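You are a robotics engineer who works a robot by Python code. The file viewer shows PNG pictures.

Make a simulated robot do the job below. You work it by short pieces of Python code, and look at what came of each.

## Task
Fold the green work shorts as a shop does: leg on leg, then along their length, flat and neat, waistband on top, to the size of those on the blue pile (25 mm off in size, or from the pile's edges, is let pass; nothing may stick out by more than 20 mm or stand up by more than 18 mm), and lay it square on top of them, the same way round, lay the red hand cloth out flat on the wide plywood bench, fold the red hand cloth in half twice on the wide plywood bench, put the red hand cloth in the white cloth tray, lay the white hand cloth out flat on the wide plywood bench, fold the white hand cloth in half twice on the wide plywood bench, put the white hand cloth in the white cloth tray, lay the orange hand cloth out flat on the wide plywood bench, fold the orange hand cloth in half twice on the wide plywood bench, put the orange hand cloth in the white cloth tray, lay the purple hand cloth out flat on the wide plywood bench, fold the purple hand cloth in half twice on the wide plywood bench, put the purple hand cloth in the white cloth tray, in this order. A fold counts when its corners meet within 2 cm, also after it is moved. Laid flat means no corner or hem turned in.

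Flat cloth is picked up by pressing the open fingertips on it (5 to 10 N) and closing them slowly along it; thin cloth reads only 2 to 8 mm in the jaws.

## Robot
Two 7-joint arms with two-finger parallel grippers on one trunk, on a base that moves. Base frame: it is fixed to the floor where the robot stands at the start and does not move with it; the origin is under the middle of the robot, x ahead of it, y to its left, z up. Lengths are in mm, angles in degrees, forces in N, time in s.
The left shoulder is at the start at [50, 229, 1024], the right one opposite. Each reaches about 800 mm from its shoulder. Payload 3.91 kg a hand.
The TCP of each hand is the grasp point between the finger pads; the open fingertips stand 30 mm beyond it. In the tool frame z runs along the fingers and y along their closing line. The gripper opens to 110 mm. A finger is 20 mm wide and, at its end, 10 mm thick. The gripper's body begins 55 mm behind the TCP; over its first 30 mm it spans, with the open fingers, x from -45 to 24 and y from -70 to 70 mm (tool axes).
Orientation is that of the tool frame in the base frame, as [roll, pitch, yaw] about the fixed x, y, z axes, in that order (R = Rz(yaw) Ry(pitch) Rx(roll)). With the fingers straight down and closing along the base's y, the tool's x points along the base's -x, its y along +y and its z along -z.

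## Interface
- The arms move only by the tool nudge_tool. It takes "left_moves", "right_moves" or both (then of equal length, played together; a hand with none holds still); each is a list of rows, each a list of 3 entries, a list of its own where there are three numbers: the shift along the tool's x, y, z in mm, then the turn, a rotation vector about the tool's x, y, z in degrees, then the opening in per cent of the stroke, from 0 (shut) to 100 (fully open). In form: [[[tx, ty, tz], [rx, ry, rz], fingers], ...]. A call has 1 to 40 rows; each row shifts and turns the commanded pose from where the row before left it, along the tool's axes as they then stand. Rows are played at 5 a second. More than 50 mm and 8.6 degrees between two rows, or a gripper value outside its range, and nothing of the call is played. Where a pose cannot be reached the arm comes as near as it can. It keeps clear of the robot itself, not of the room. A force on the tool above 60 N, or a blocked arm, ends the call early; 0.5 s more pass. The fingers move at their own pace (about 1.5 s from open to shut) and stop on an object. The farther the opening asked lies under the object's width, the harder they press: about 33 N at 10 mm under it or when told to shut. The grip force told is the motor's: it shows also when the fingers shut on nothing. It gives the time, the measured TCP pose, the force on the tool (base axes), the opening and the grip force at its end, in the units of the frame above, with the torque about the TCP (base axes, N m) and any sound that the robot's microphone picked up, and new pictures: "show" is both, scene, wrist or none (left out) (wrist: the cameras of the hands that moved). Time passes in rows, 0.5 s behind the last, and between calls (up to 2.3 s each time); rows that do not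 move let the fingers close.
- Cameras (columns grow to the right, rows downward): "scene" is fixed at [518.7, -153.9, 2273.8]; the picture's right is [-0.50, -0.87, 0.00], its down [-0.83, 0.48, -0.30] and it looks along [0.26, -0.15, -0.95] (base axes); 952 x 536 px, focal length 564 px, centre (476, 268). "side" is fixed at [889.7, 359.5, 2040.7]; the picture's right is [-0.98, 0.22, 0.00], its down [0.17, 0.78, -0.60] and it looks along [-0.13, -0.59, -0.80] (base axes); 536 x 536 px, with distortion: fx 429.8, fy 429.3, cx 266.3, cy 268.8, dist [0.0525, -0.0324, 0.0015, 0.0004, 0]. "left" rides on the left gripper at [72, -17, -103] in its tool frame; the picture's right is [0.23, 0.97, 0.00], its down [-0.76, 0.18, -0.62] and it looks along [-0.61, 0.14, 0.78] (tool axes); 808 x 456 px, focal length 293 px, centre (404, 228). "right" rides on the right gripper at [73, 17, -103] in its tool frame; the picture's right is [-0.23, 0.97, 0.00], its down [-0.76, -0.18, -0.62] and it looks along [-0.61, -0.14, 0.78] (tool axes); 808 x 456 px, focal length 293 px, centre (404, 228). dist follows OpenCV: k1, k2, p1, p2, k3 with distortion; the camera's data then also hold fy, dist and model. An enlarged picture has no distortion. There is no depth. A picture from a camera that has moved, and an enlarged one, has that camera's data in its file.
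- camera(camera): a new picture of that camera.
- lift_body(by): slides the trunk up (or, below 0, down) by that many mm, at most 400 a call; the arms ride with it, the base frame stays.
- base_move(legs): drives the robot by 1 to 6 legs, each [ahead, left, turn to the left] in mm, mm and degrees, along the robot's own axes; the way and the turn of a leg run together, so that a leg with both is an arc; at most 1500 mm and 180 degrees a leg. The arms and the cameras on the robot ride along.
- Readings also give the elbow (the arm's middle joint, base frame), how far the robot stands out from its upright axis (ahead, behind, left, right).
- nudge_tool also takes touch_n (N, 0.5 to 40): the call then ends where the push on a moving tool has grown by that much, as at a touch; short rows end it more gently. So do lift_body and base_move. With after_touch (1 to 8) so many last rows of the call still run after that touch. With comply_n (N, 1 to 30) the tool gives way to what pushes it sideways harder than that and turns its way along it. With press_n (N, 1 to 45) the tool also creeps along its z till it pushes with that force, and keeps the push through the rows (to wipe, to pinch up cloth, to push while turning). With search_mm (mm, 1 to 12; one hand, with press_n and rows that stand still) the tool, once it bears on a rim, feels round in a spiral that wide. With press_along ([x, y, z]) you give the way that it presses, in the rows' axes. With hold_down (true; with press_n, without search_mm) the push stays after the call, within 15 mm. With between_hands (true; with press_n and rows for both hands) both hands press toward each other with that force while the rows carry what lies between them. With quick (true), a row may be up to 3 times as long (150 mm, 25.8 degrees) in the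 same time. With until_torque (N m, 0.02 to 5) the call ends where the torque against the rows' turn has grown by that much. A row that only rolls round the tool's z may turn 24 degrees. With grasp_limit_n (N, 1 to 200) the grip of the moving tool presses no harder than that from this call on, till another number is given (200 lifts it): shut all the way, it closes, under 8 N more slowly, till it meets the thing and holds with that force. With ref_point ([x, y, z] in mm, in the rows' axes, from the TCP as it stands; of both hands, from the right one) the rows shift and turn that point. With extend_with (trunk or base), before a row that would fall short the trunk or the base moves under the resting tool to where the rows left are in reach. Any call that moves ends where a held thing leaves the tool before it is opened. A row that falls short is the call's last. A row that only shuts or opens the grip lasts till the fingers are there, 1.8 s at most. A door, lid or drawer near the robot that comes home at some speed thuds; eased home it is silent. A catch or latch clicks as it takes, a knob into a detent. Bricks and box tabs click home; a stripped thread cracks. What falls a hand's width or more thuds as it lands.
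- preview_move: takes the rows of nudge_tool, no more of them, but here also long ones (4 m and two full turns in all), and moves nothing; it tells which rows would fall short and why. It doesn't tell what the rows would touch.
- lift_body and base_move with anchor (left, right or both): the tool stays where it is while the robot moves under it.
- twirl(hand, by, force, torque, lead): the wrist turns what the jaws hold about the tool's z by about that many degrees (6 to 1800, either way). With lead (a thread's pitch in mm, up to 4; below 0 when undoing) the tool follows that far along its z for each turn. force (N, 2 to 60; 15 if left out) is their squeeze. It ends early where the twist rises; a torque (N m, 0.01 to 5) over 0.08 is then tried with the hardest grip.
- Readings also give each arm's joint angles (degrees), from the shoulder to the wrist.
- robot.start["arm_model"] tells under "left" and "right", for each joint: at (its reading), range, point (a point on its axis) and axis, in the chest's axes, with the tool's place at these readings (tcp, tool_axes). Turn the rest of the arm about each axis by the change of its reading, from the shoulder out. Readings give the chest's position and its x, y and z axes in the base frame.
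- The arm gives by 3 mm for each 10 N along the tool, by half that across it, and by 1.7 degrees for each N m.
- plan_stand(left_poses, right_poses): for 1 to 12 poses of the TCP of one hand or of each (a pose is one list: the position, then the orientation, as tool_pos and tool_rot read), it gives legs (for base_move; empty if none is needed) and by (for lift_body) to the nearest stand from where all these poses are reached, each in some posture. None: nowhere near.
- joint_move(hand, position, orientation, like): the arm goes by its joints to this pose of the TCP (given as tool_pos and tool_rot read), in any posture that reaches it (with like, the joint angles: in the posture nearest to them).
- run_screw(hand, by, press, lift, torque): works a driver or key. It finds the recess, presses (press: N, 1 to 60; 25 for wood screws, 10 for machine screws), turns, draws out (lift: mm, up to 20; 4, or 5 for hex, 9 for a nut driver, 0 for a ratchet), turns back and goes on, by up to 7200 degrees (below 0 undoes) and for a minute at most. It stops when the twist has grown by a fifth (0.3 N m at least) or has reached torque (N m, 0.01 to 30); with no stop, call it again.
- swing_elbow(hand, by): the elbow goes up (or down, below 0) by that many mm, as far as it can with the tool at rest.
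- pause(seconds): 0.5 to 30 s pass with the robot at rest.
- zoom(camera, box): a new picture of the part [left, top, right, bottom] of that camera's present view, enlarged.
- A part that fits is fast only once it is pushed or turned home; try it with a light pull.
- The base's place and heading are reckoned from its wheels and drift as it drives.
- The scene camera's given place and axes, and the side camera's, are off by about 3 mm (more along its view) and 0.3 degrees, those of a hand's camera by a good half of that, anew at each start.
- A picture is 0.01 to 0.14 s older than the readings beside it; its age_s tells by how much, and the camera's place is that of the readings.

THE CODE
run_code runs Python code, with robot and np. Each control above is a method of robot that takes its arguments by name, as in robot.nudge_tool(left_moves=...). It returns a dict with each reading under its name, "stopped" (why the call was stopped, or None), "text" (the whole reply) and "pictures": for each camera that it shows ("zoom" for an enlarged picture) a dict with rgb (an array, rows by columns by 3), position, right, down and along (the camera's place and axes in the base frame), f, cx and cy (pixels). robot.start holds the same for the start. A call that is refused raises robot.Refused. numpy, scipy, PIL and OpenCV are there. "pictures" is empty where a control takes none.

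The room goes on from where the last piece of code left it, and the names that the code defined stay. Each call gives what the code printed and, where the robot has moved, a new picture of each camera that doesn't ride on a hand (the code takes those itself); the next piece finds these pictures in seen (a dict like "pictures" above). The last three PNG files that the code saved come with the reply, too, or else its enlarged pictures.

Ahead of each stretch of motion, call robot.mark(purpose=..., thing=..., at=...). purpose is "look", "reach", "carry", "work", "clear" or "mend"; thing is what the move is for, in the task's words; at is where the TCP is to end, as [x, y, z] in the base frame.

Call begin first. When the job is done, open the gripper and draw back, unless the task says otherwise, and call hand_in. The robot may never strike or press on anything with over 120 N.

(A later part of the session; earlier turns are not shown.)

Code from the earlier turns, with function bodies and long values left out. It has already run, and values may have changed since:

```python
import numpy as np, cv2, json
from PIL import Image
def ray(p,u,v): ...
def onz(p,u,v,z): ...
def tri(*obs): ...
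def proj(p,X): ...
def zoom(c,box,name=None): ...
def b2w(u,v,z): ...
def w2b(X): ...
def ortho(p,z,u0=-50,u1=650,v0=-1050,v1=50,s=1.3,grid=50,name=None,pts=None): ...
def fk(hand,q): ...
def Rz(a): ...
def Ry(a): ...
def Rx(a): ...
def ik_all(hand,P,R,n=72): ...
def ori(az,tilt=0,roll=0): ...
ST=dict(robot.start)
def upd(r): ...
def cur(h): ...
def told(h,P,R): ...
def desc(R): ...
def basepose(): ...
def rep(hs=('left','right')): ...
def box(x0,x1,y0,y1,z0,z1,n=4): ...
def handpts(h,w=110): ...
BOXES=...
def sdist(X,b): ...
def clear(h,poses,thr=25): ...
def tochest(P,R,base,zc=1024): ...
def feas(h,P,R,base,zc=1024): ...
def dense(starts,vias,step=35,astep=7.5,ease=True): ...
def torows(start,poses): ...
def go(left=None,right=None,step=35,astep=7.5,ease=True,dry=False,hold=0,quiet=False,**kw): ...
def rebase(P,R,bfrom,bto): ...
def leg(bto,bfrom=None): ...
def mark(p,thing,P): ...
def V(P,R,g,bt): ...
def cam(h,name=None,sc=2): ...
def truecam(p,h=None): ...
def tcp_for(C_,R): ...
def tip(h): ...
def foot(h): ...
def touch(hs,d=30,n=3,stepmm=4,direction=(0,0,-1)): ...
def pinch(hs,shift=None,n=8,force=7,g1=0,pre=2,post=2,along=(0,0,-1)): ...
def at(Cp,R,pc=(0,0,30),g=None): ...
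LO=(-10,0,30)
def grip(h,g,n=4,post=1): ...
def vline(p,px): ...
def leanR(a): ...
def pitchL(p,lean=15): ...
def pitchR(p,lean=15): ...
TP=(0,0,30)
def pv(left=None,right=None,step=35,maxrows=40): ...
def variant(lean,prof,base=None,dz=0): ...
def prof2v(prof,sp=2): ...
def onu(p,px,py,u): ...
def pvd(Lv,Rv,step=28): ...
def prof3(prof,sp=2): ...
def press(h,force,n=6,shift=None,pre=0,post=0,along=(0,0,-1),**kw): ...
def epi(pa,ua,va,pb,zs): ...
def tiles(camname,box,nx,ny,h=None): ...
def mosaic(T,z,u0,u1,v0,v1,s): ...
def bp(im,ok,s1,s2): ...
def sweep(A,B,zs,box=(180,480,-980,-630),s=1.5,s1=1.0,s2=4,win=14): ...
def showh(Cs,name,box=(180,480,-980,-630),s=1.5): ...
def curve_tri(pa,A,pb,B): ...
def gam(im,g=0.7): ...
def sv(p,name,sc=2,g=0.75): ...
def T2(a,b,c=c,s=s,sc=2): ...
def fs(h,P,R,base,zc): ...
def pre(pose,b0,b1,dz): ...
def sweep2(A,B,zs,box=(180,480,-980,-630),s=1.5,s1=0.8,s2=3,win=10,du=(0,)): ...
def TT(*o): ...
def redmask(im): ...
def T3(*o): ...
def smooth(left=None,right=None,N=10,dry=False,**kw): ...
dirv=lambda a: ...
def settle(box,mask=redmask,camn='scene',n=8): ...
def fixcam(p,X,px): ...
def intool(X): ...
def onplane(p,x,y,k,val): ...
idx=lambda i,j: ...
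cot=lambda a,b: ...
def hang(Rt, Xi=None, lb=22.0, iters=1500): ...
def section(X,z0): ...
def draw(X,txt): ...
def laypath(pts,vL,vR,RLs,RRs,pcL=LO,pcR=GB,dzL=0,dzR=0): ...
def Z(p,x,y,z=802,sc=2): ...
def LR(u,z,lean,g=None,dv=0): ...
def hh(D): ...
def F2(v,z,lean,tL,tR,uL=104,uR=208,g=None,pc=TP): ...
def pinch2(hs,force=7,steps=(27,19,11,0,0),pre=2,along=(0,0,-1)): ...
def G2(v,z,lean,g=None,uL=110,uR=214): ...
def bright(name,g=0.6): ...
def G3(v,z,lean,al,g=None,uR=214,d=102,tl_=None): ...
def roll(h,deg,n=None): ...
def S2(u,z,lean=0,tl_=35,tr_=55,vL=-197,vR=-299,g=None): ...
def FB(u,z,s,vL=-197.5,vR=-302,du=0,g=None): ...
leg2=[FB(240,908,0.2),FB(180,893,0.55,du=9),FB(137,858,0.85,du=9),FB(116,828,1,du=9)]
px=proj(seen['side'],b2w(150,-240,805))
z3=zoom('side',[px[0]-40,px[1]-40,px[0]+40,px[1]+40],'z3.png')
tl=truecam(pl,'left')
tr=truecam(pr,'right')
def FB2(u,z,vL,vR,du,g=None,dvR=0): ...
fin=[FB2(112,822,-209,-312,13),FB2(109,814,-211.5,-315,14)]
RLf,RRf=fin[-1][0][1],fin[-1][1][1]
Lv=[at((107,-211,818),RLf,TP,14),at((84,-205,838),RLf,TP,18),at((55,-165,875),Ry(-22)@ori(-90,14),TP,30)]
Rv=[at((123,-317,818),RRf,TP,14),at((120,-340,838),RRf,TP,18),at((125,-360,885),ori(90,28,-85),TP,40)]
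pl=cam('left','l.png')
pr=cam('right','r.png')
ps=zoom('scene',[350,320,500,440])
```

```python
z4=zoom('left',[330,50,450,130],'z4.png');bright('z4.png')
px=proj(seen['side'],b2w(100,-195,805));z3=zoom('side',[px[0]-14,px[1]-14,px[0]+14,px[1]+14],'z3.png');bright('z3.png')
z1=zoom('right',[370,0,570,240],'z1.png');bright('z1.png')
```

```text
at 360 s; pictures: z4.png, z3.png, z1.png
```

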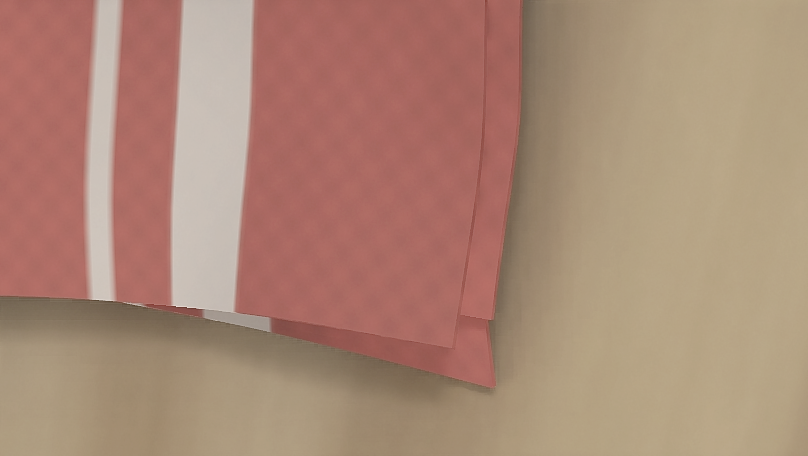

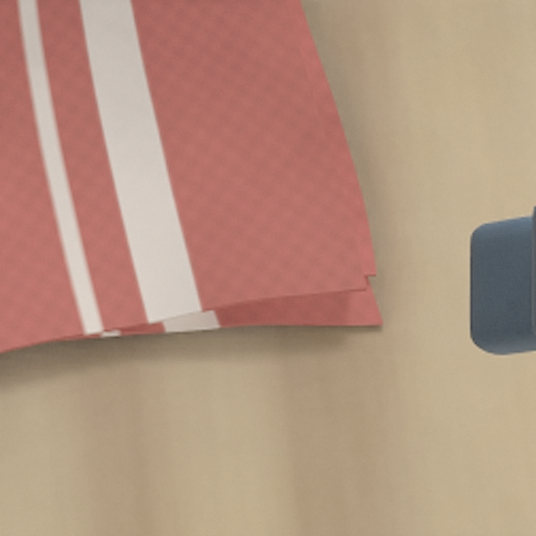

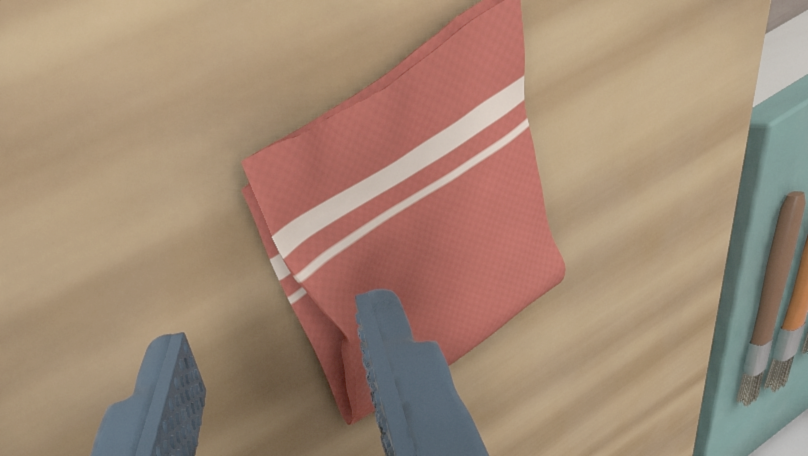

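```python
zs=zoom('scene',[515,70,725,230],'z2.png')
zd=zoom('side',[135,105,245,215],'z3.png')
```

```text
at 360 s; pictures: z2.png, z3.png
```

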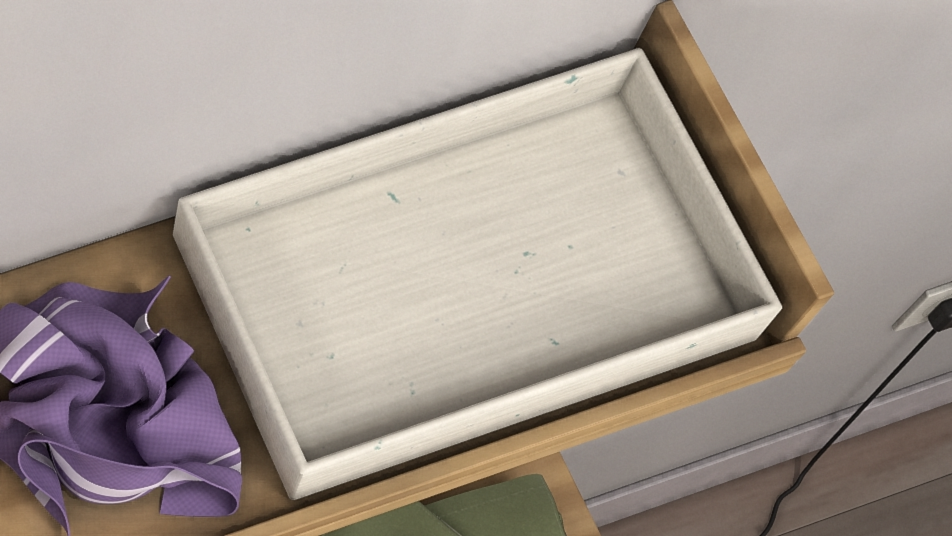

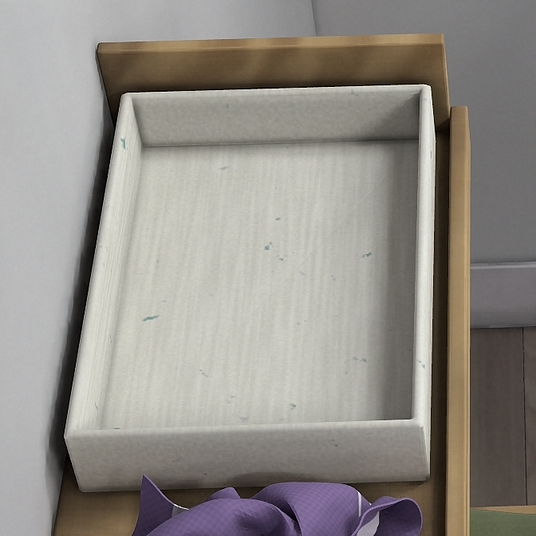

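```python
for nm,a,b in[('far-left outer',(179,199),(64,434)),('near-left outer',(303,469),(424,425)),('near-right outer',(782,306),(431,86)),('far-right outer',(640,48),(121,94)),
 ('far-left inner',(191,205),(75,429)),('near-left inner',(308,461),(412,419)),('near-right inner',(769,302),(419,93)),('far-right inner',(636,56),(131,97)),
 ('floor far-right',(620,95),(142,147)),('floor mark',(394,197),(151,318)),('floor mark2',(527,254),(268,246)),('floor mark3',(553,342),(366,256)),('bottom near-left',(292,499),(429,477))]:
    print(nm,T3((zs,*a,1),(zd,*b,1)))
```

```text
far-left outer (array([ 543.1, -657.5, 1214.4]), [1.1, 1.1])
near-left outer (array([ 342. , -658.6, 1213.2]), [1.8, 1.8])
near-right outer (array([ 340.9, -981.3, 1215.8]), [0.8, 0.8])
far-right outer (array([ 543.7, -982.2, 1214.4]), [1.2, 1.2])
far-left inner (array([ 538. , -663.9, 1211.9]), [1.3, 1.3])
near-left inner (array([ 347.8, -664.5, 1211.7]), [0.3, 0.3])
near-right inner (array([ 348.2, -977.2, 1212.9]), [0.1, 0.1])
far-right inner (array([ 536.5, -974.8, 1217.5]), [0.3, 0.3])
floor far-right (array([ 536. , -977.5, 1176. ]), [1.8, 1.8])
floor mark (array([ 515.3, -803. , 1175.6]), [0.3, 0.3])
floor mark2 (array([ 445.7, -866.3, 1178.6]), [0.5, 0.5])
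floor mark3 (array([ 383. , -856.2, 1176.4]), [0.4, 0.4])
bottom near-left (array([ 341. , -657.6, 1172.2]), [0.3, 0.3])
at 360 s; pictures: none, as the robot has not moved
```

```python
BOXES.pop('tray',None)
BOXES.update({'trayF':([341,-982,1165],[348,-658,1215]),'trayB':([537,-982,1165],[544,-658,1215]),'trayL':([341,-665,1165],[544,-658,1215]),'trayR':([341,-982,1165],[544,-976,1215]),'trayfloor':([341,-982,1160],[544,-658,1176]),'purple':([362,-640,1160],[520,-500,1222])})
def TR(v,z,lean,tilt,u=443,g=None): return at((u,v,z),Rx(-lean)@ori(0,tilt),TP,g)
for base in[(-255,-450,0),(-255,-490,0),(-245,-470,0)]:
    print(base)
    for v,z,ln,t_ in[(-850,1290,20,40),(-830,1275,20,38),(-760,1230,18,35),(-705,1191,14,33),(-690,1285,-10,40),(-795,1191,-14,35)]:
        a=TR(v,z,ln,t_);print('  ',v,z,ln,t_,feas('right',a[0],a[1],base,1210),clear('right',[(a[0],a[1],0)]) if base[1]==-450 else '')
```

```text
(-255, -450, 0)
   -850 1290 20 40 d=571 margin 39 sw 90 q [ 118.   36.  -96.   49. -104.   76.    5.] elbow [  29. -843. 1331.] n=47 {}
   -830 1275 20 38 d=568 margin 40 sw 100 q [ 121.   33. -107.   51.  -97.   74.    9.] elbow [  29. -833. 1344.] n=53 {}
   -760 1230 18 35 d=556 margin 37 sw 100 q [ 116.   30. -103.   56. -101.   77.   20.] elbow [  47. -816. 1328.] n=41 {}
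   -705 1191 14 33 d=552 margin 37 sw 100 q [ 112.   26. -101.   58. -101.   78.   28.] elbow [  62. -799. 1313.] n=34 {('fing', 'trayL'): (23, 0), ('fing', 'trayfloor'): (7, 0), ('body', 'trayF'): (19, 0), ('body', 'trayL'): (17, 0), ('body', 'purple'): (3, 0)}
   -690 1285 -10 40 d=562 margin 43 sw 100 q [ 122.   30. -104.   54.  -78.   68.   28.] elbow [  35. -816. 1352.] n=52 {}
   -795 1191 -14 35 d=567 margin 47 sw 90 q [109.  41. -96.  51. -77.  67.  14.] elbow [  28. -869. 1289.] n=53 {('fing', 'trayfloor'): (7, 0), ('body', 'trayF'): (10, 0)}
(-255, -490, 0)
   -850 1290 20 40 d=564 margin 40 sw 100 q [ 122.   32. -106.   53.  -98.   74.   12.] elbow [  28. -869. 1350.] n=52 
   -830 1275 20 38 d=563 margin 38 sw 100 q [ 120.   31. -104.   53. -100.   76.   14.] elbow [  36. -861. 1345.] n=49 
   -760 1230 18 35 d=556 margin 35 sw 110 q [ 120.   25. -111.   57.  -94.   75.   25.] elbow [  49. -831. 1348.] n=37 
   -705 1191 14 33 d=554 margin 37 sw 110 q [ 116.   21. -109.   57.  -94.   75.   32.] elbow [  65. -810. 1334.] n=29 
   -690 1285 -10 40 d=560 margin 45 sw 100 q [ 120.   26. -101.   54.  -81.   69.   33.] elbow [  44. -839. 1352.] n=42 
   -795 1191 -14 35 d=557 margin 48 sw 90 q [109.  40. -95.  56. -80.  67.  21.] elbow [  33. -902. 1289.] n=58 
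(-245, -470, 0)
   -850 1290 20 40 d=558 margin 39 sw 100 q [ 124.   36. -108.   55.  -97.   73.   11.] elbow [  27. -865. 1351.] n=57 
   -830 1275 20 38 d=556 margin 39 sw 100 q [ 122.   34. -106.   56.  -99.   76.   14.] elbow [  35. -858. 1346.] n=55 
   -760 1230 18 35 d=546 margin 35 sw 100 q [ 116.   30. -102.   61. -102.   79.   24.] elbow [  56. -837. 1330.] n=37 
   -705 1191 14 33 d=543 margin 36 sw 110 q [ 117.   25. -111.   62.  -94.   74.   33.] elbow [  65. -811. 1337.] n=29 
   -690 1285 -10 40 d=552 margin 44 sw 100 q [ 122.   30. -103.   58.  -80.   68.   32.] elbow [  43. -838. 1353.] n=41 
   -795 1191 -14 35 d=552 margin 48 sw 90 q [110.  43. -96.  58. -79.  67.  20.] elbow [  32. -896. 1289.] n=58
at 360 s; pictures: none, as the robot has not moved
```

```python
Rp=Ry(4)@ori(93,33)
Rv=[at((170,-300,868),ori(92,31,-42),TP,46),at((212,-244,835),Rp,LO,46),at((212,-244,812),Rp,LO,46)]
D_=go(None,Rv,step=[28,28,14],dry=True)
mark('reach','red hand cloth',Rv[-1][0])
go(None,Rv,step=[28,28,14])
pr=cam('right','r.png');bright('r.png',0.8)
px=proj(seen['side'],b2w(190,-240,815));z3=zoom('side',[px[0]-36,px[1]-36,px[0]+36,px[1]+36],'z3.png');bright('z3.png')
```

```text
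rows 15 {'right': {('fing', 'bench'): (10, 14)}}
every row is in reach
{"right joints allow a turn about the tool's z of": [220.0, -120.0]}
t 363.4 stopped None base [-270.3 -228.8    0.6] chest z 1200.1
  right [ 214.2 -251.6  842.2] [99.6 33.2  7.7] w 49.7 gf 0.1 F [-0.2  0.1  0. ] q [ 60.  24. -79.  76. -89.  61. -50.] elb [  34. -564. 1055.]
at 363 s; pictures: scene, side, r.png, z3.png
```

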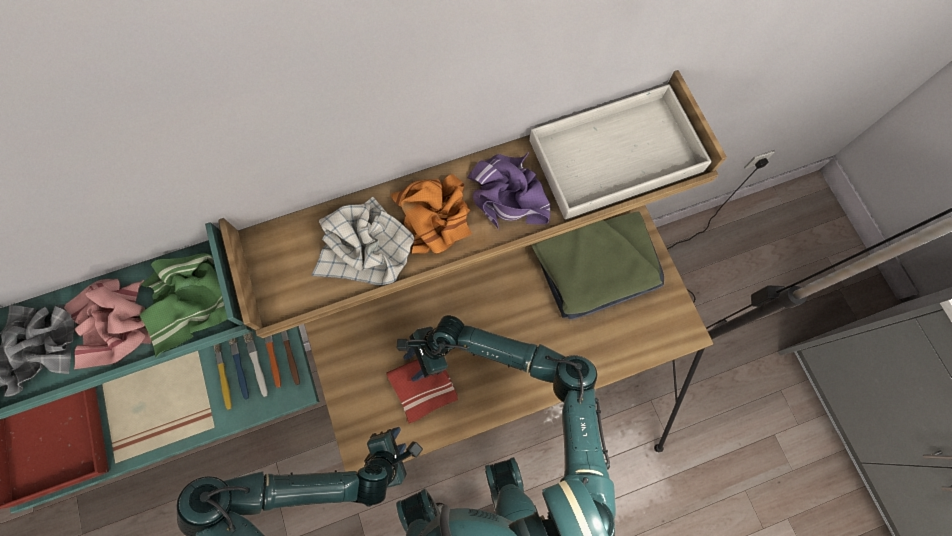

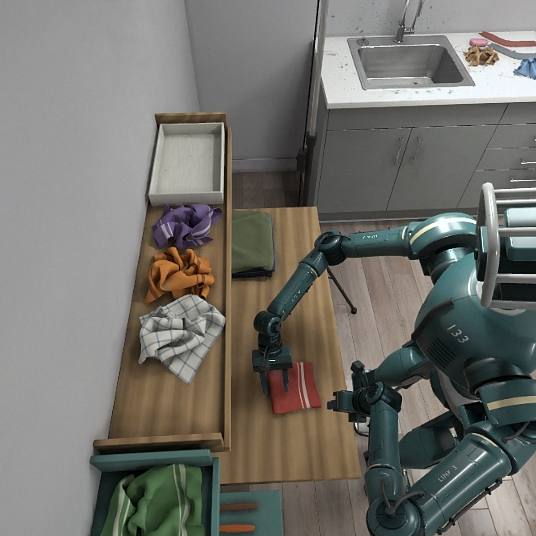

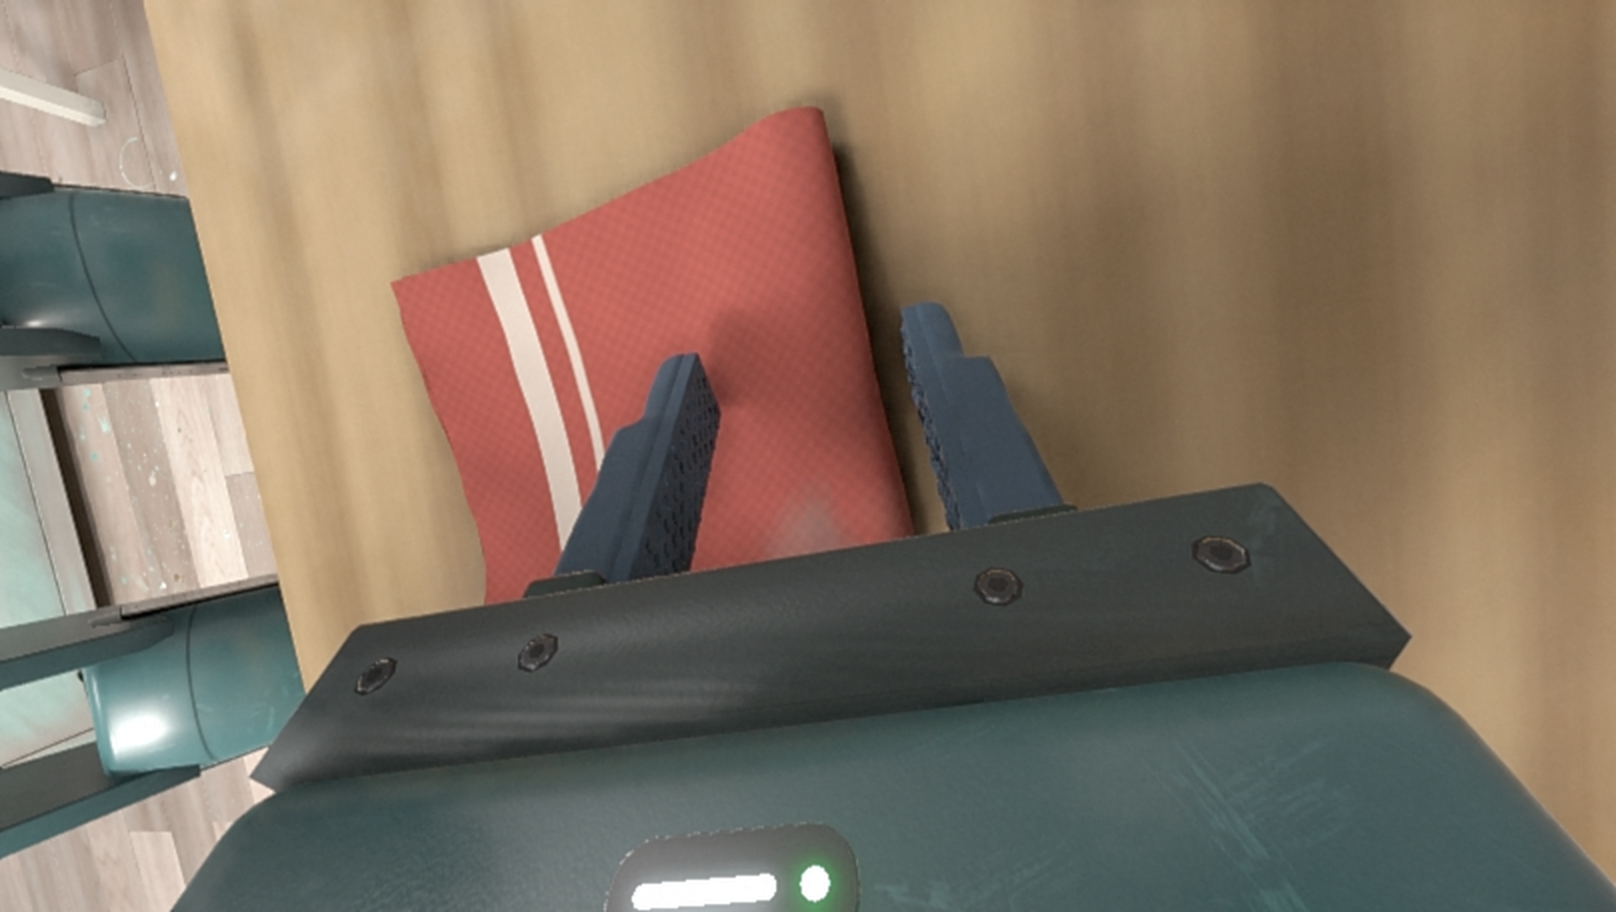

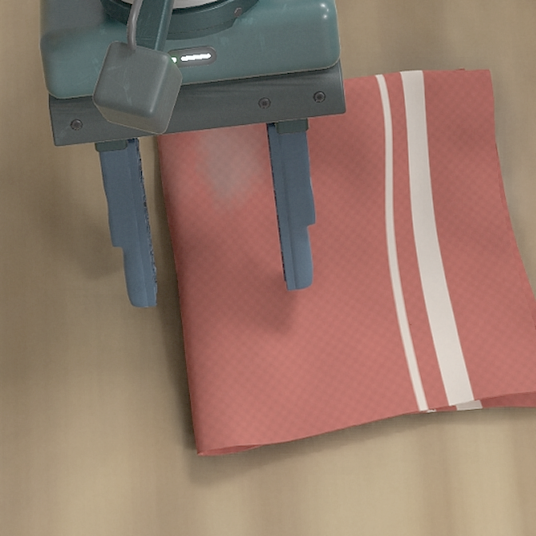

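```python
go(None,[at((212,-244,805),Rp,LO,46)],step=8,quiet=True)
pinch2('right',force=6,steps=(32,18,0,0))
pr=cam('right','r.png');bright('r.png',0.8)
px=proj(seen['side'],b2w(190,-240,815));z3=zoom('side',[px[0]-36,px[1]-36,px[0]+36,px[1]+36],'z3.png');bright('z3.png')
```

```text
{"right joints allow a turn about the tool's z of": [220.0, -120.0]}
{'left_mean force': [-0.36, 0.19, -1.6], 'right_mean force': [-0.42, -0.12, 4.4]}
t 367.0 stopped None base [-270.3 -228.8    0.6] chest z 1200.0
  right [ 215.7 -251.6  833.2] [98.2 33.5  6.4] w 6.0 gf 21.0 F [1.5 0.3 5.6] q [ 58.  24. -79.  75. -89.  59. -51.] elb [  31. -562. 1051.]
right LO [ 213.4 -243.6  802.7] tip [ 213.3 -235.2  808.2]
at 367 s; pictures: scene, side, r.png, z3.png
```

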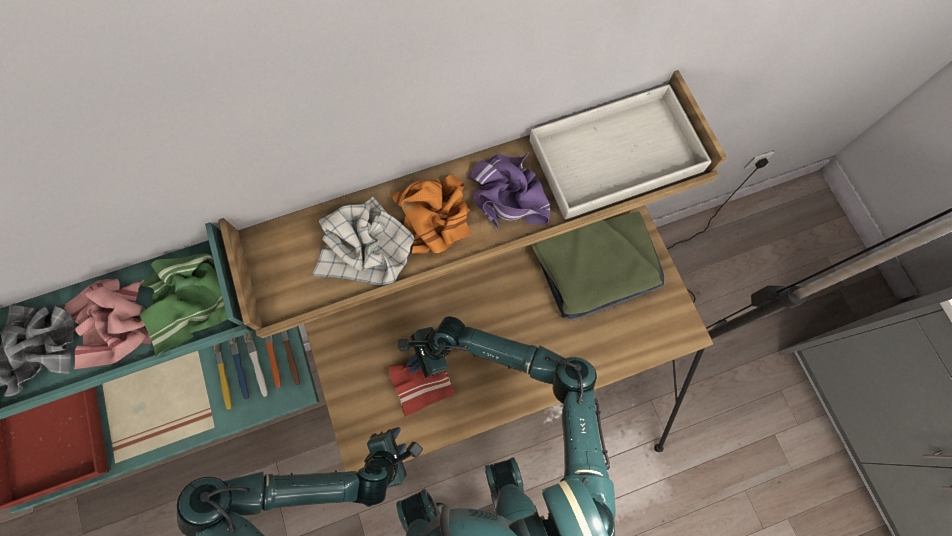

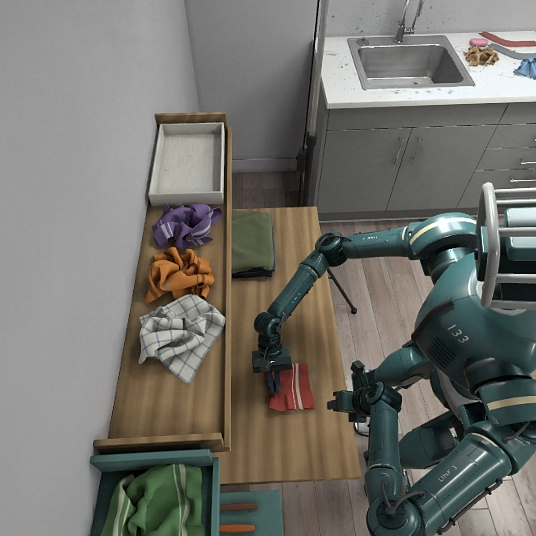

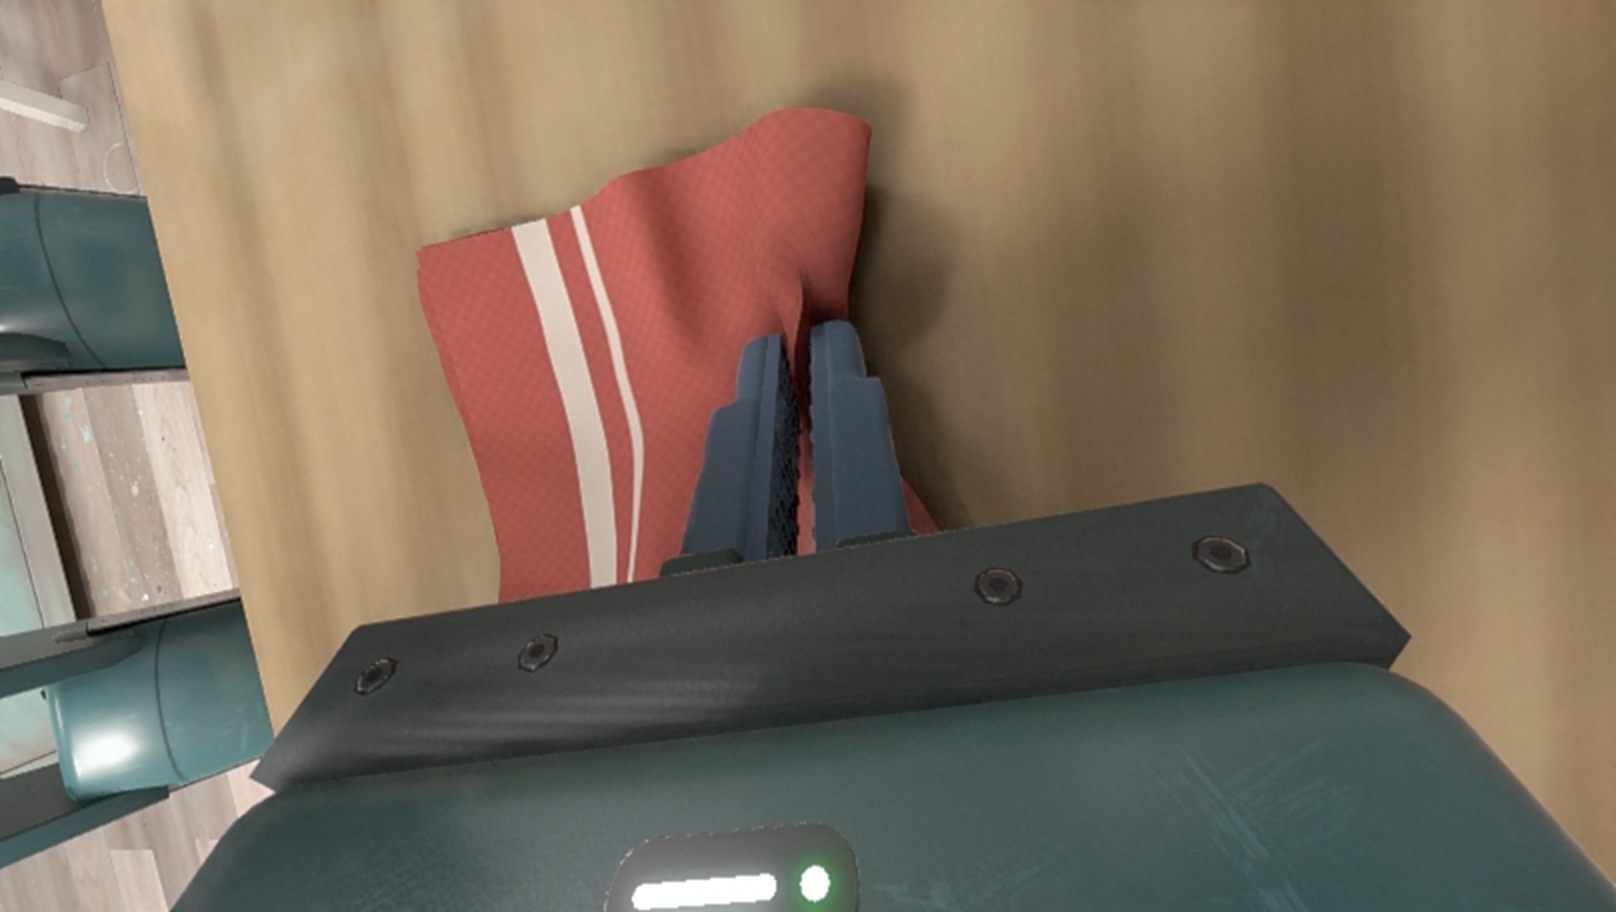

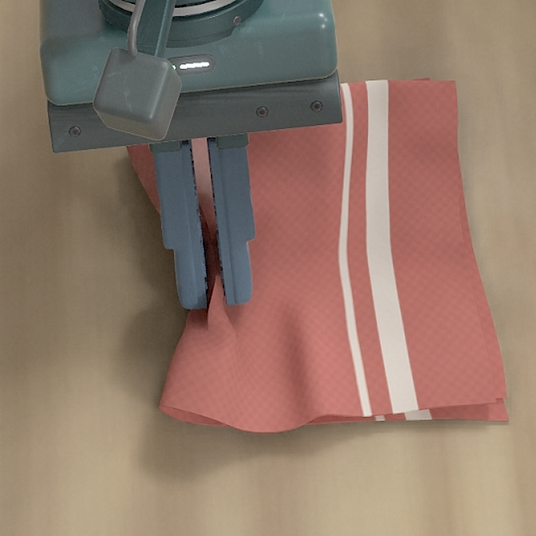

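```python
Rq=ori(93,33)
Rv=[at((208,-243,825),Ry(3)@Rq,LO),at((180,-243,885),Rq,LO),at((150,-243,940),Rq,LO)]
mark('carry','red hand cloth',TR(-705,1191,14,33)[0])
go(None,Rv,step=[8,16,20])
pr=cam('right','r.png');bright('r.png',0.8)
px=proj(seen['side'],b2w(150,-240,890));z3=zoom('side',[px[0]-36,px[1]-36,px[0]+36,px[1]+36],'z3.png');bright('z3.png')
px=proj(seen['scene'],b2w(150,-240,890));z2=zoom('scene',[px[0]-55,px[1]-35,px[0]+55,px[1]+35],'z2.png');bright('z2.png',0.7)
```

```text
{"right joints allow a turn about the tool's z of": [200.0, -140.0]}
t 369.8 stopped None base [-270.3 -228.8    0.6] chest z 1200.0
  right [ 149.6 -250.8  967.7] [93.8 33.   0.9] w 3.9 gf 33.3 F [-0.   0.1 -0.3] q [ 68.  35. -76. 106. -92.  66. -27.] elb [  29. -615. 1104.]
at 371 s; pictures: scene, side, r.png, z3.png, z2.png
```

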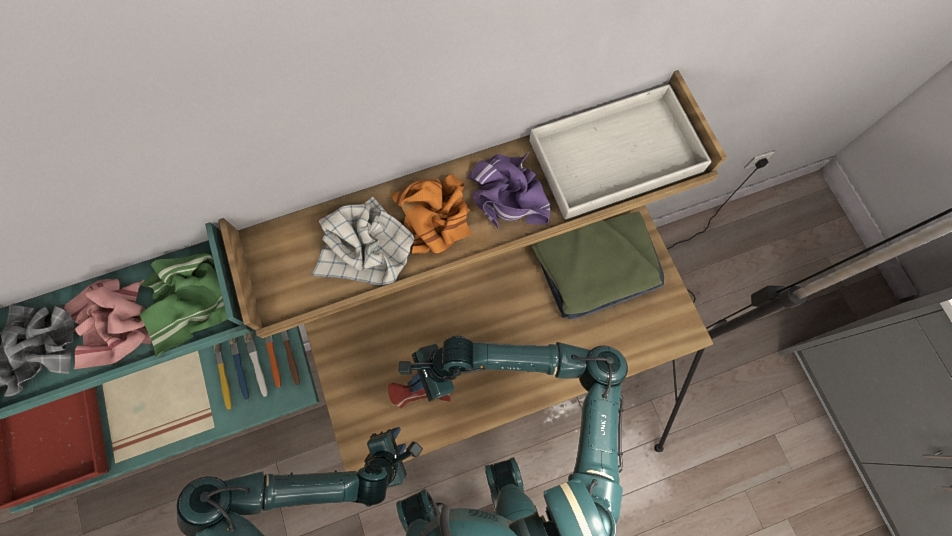

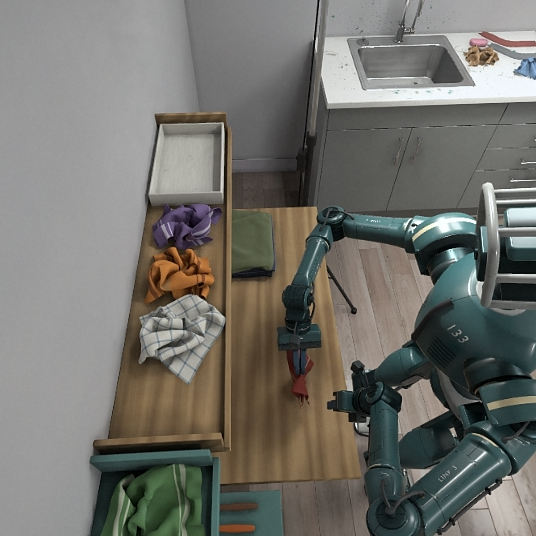

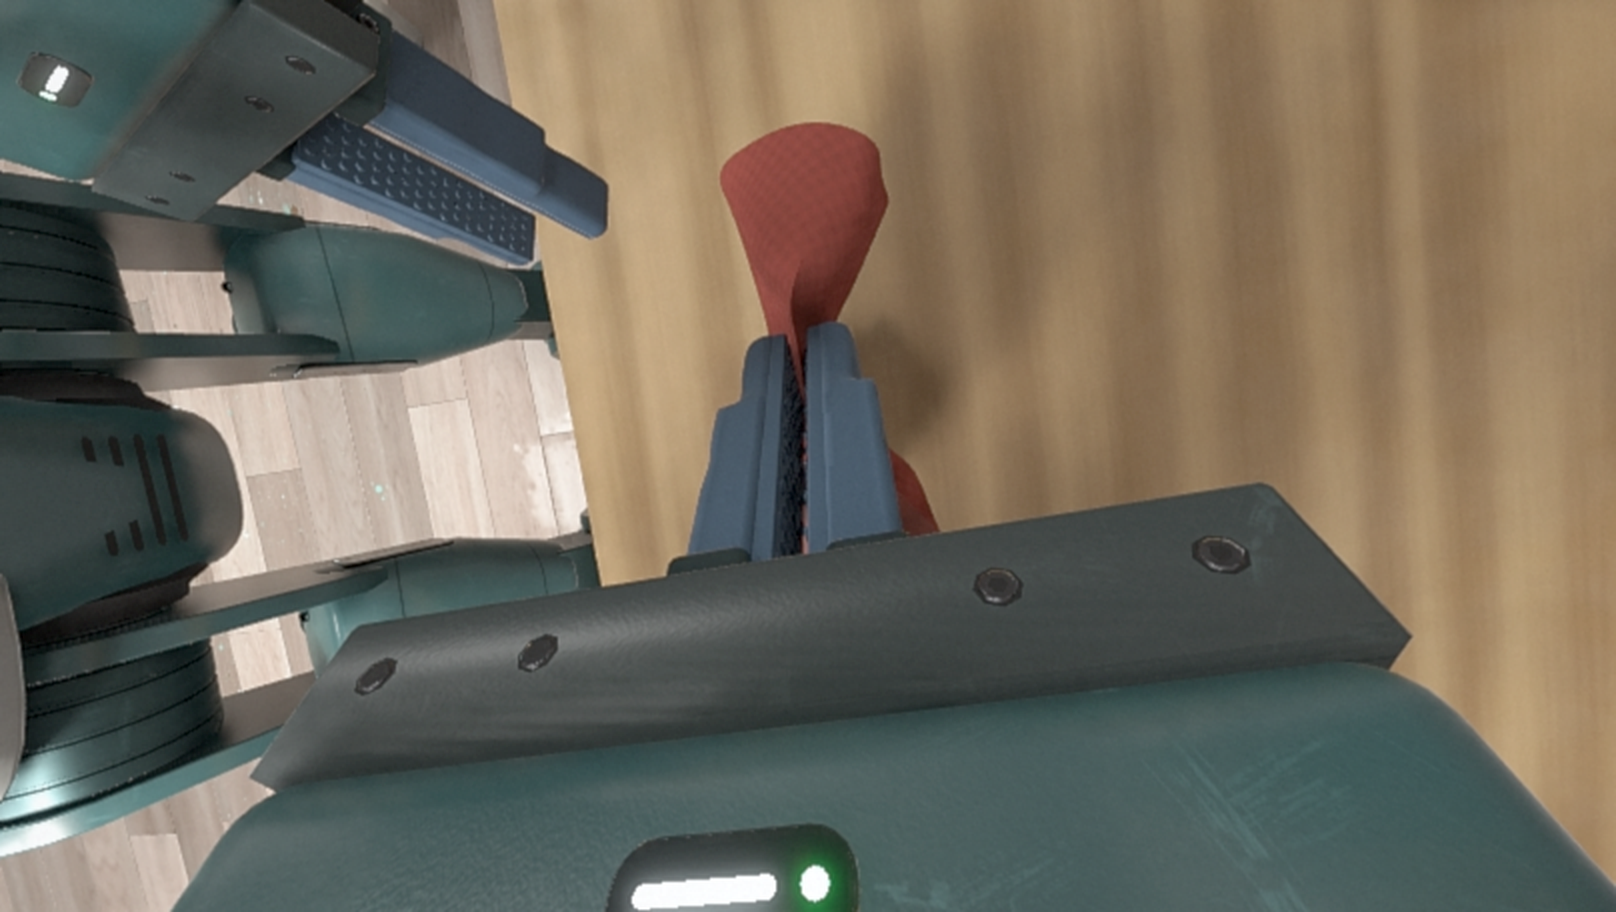

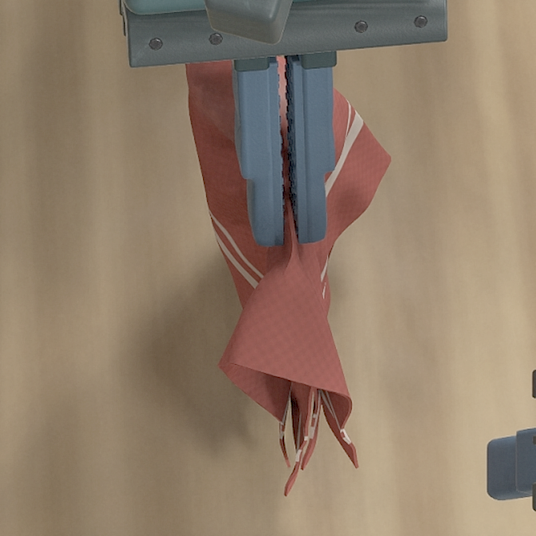

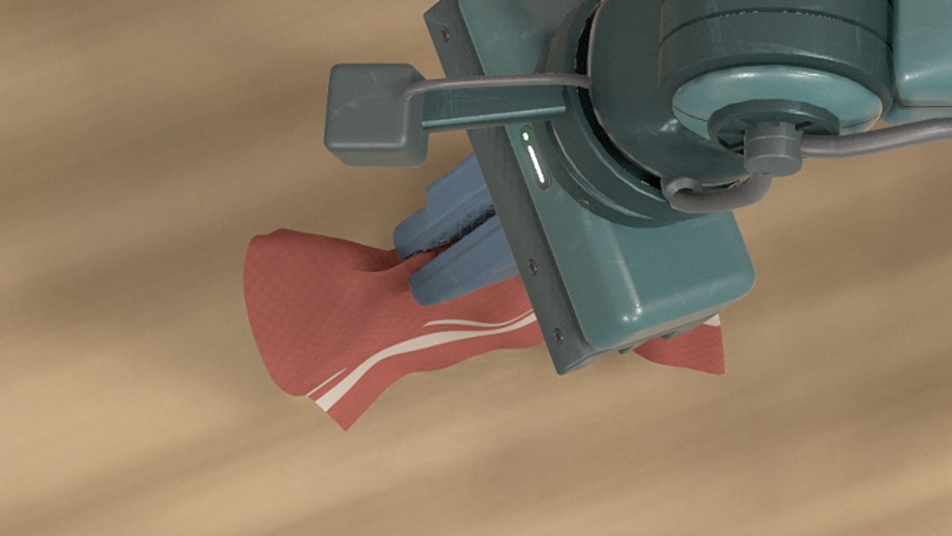

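```python
lg=leg((-255,-520,0));print(lg)
r_=upd(robot.base_move(legs=[lg]));rep()
def checkoff(h,camn='scene',name='z2.png',w=34):
    P_,R_=cur(h);X=P_+R_@[0,0,10];px=proj(seen[camn],b2w(*X));asp=0.56 if camn=='scene' else 1
    z=zoom(camn,[px[0]-w,px[1]-w*asp,px[0]+w,px[1]+w*asp]);im=(255*(z['rgb']/255.)**0.7).astype(np.uint8).copy()
    hw=ST[h+'_gripper_width']/2
    for s_ in(1,-1):
        for x_ in(10,-10):
            q=proj(z,b2w(*(P_+R_@[x_,s_*hw,30])));cv2.circle(im,(int(q[0]),int(q[1])),3,(255,255,0),-1)
    for x_,y_,z_ in[(24,70,-55),(24,-70,-55),(-45,70,-55),(-45,-70,-55)]:
        q=proj(z,b2w(*(P_+R_@[x_,y_,z_])));cv2.circle(im,(int(q[0]),int(q[1])),3,(255,0,255),-1)
    Image.fromarray(im).save(name);return z
seen['scene']=r_['pictures']['scene']
checkoff('right','scene','z2.png',50);checkoff('right','side','z3.png',34);
```

```text
[13.766317327617989, -291.2998121864288, -0.5999999999999996]
t 374.1 stopped None base [-257.8 -516.2    0.4] chest z 1199.8
  left [  57.8 -447.8  902.4] [-34.1  25.8  58.6] w 31.4 gf 0.1 F [-0.1 -0.3 -1.3] q [  93.   35. -125.  138. -143.   61.   27.] elb [  53. -122. 1202.]
  right [ 163.1 -540.6  967.1] [93.7 33.   0.9] w 3.9 gf 33.2 F [ 0.2 -0.2 -0.2] q [ 68.  35. -76. 106. -92.  66. -27.] elb [  42. -906. 1104.]
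at 374 s; pictures: scene, side, z2.png, z3.png
```

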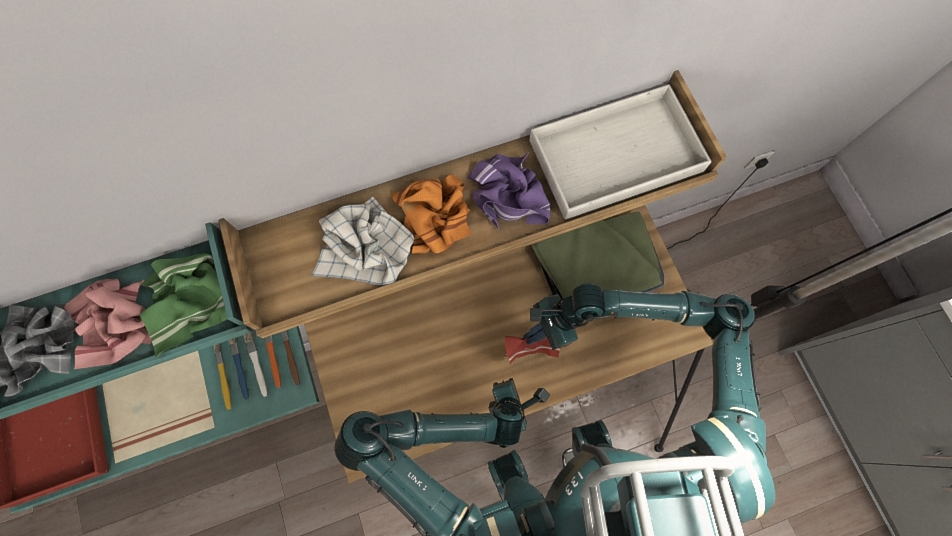

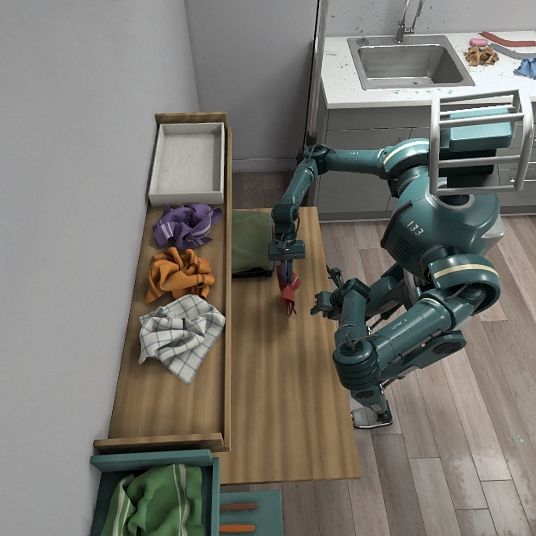

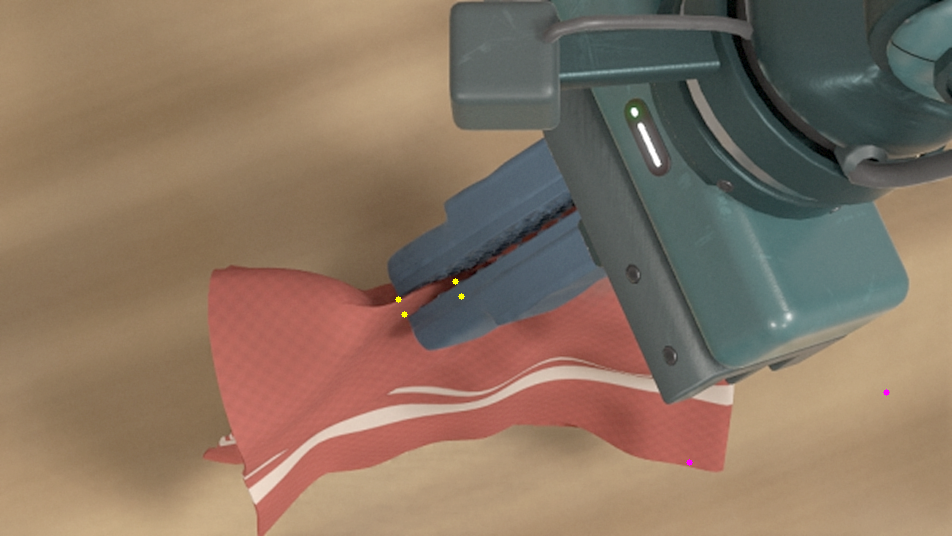

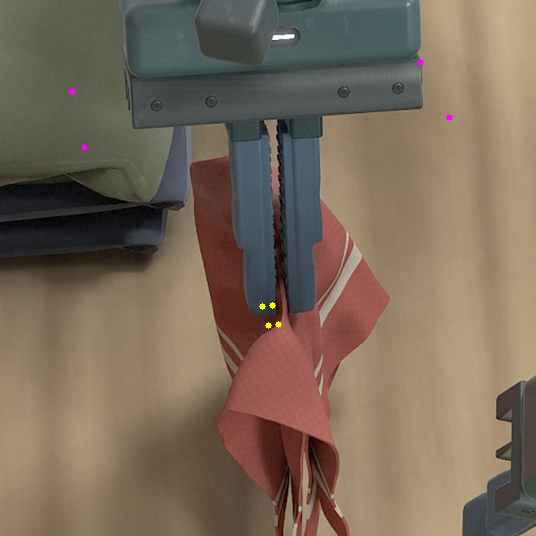

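```python
zs=zoom('scene',[460,135,580,235],'z2.png')
zd=zoom('side',[143,185,230,272],'z3.png')
```

```text
at 374 s; pictures: z2.png, z3.png
```

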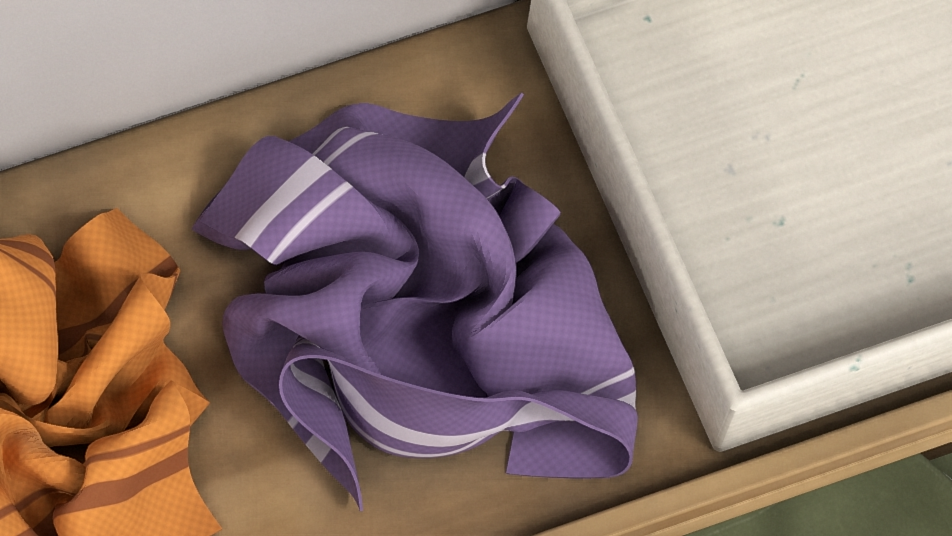

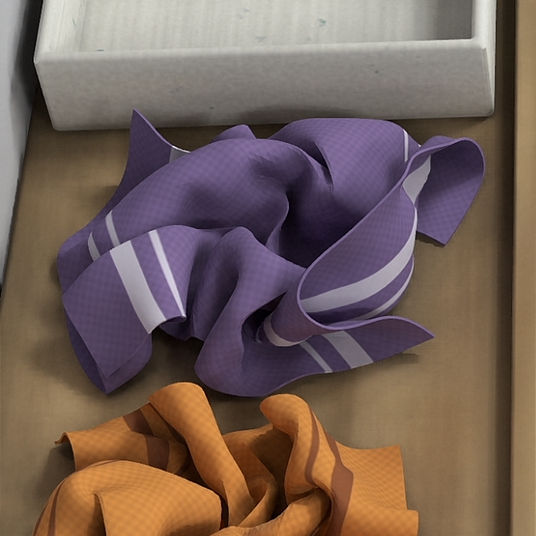

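```python
for nm,a,b in[('far-right corner',(521,93),(134,109)),('front-left corner',(361,511),(434,338)),('front-right corner',(505,473),(444,244)),('far-left corner',(193,229),(107,393)),('stripe end',(276,262),(187,315)),('crease',(470,335),(330,178)),('right fold',(560,212),(247,127)),('loop top',(300,356),(300,300))]:
    print(nm,T3((zs,*a,1),(zd,*b,1)))
path=[at((185,-555,1120),ori(68,35)),at((225,-610,1310),ori(25,40)),TR(-640,1350,-8,42,u=340),TR(-640,1335,-18,42),TR(-655,1308,-22,40),TR(-715,1275,-24,38),TR(-775,1248,-22,37),TR(-840,1222,-16,37),TR(-893,1193,-10,37)]
D_=go(None,path,step=30,dry=True)
```

```text
far-right corner (array([ 498.7, -634.2, 1203.4]), [0.3, 0.3])
front-left corner (array([ 364.3, -516.6, 1175. ]), [0.1, 0.1])
front-right corner (array([ 361.7, -576.2, 1170.2]), [0.1, 0.1])
far-left corner (array([ 503.8, -497.3, 1168.7]), [0.3, 0.3])
stripe end (array([ 467.8, -519.4, 1192.3]), [0.0, 0.0])
crease (array([ 405.4, -575. , 1214.4]), [1.7, 1.7])
right fold (array([ 450. , -632.6, 1191.6]), [0.1, 0.1])
loop top (array([ 418.2, -510.7, 1209.9]), [1.4, 1.4])
rows 32 {'right': {('body', 'trayF'): (10, 31), ('fing', 'trayfloor'): (9, 31), ('body', 'trayR'): (9, 31)}}
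every row is in reach
at 374 s; pictures: scene, side
```

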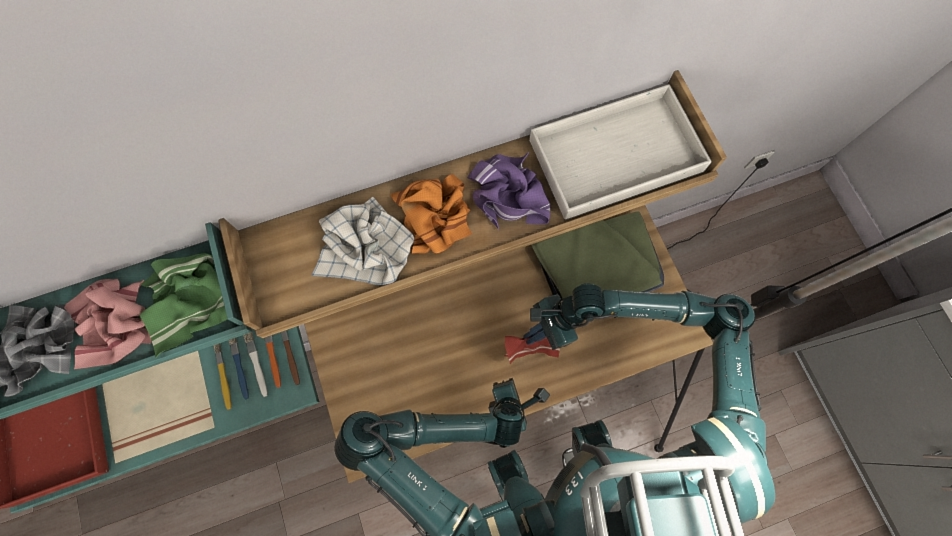

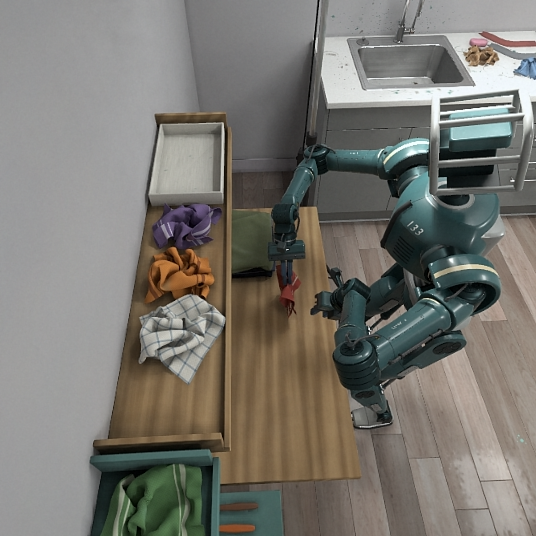

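```python
path=[at((185,-555,1120),ori(68,35)),at((222,-600,1315),ori(25,39)),TR(-632,1362,-10,41,u=335),TR(-636,1345,-22,40,u=446)]
D_=go(None,path,step=32,dry=True)
go(None,path,step=[32,32,28,22])
px=proj(seen['side'],b2w(443,-636,1290));zz=settle([px[0]-45,px[1]-45,px[0]+45,px[1]+45],camn='side');sv(zz,'z3.png',1);bright('z3.png',0.8);z3=zz
pr=cam('right','r.png');bright('r.png',0.9)
px=proj(seen['scene'],b2w(443,-636,1280));z2=zoom('scene',[px[0]-90,px[1]-60,px[0]+90,px[1]+60],'z2.png');bright('z2.png',0.8)
```

```text
rows 21 {'right': {}}
every row is in reach
{"right joints allow a turn about the tool's z of": [140.0, -200.0]}
t 379.8 stopped None base [-257.7 -516.5    0.4] chest z 1199.4
  right [ 426.9 -645.4 1366.2] [24.  44.7 32.2] w 3.7 gf 33.0 F [0.1 0.2 0.3] q [ 114.   10.  -66.   33. -101.   80.   34.] elb [  72. -778. 1333.]
[254.2 289. ] [255.3 288.6] [254.7 288.8] [254.7 288.8]
at 380 s; pictures: scene, side, z3.png, r.png, z2.png
```

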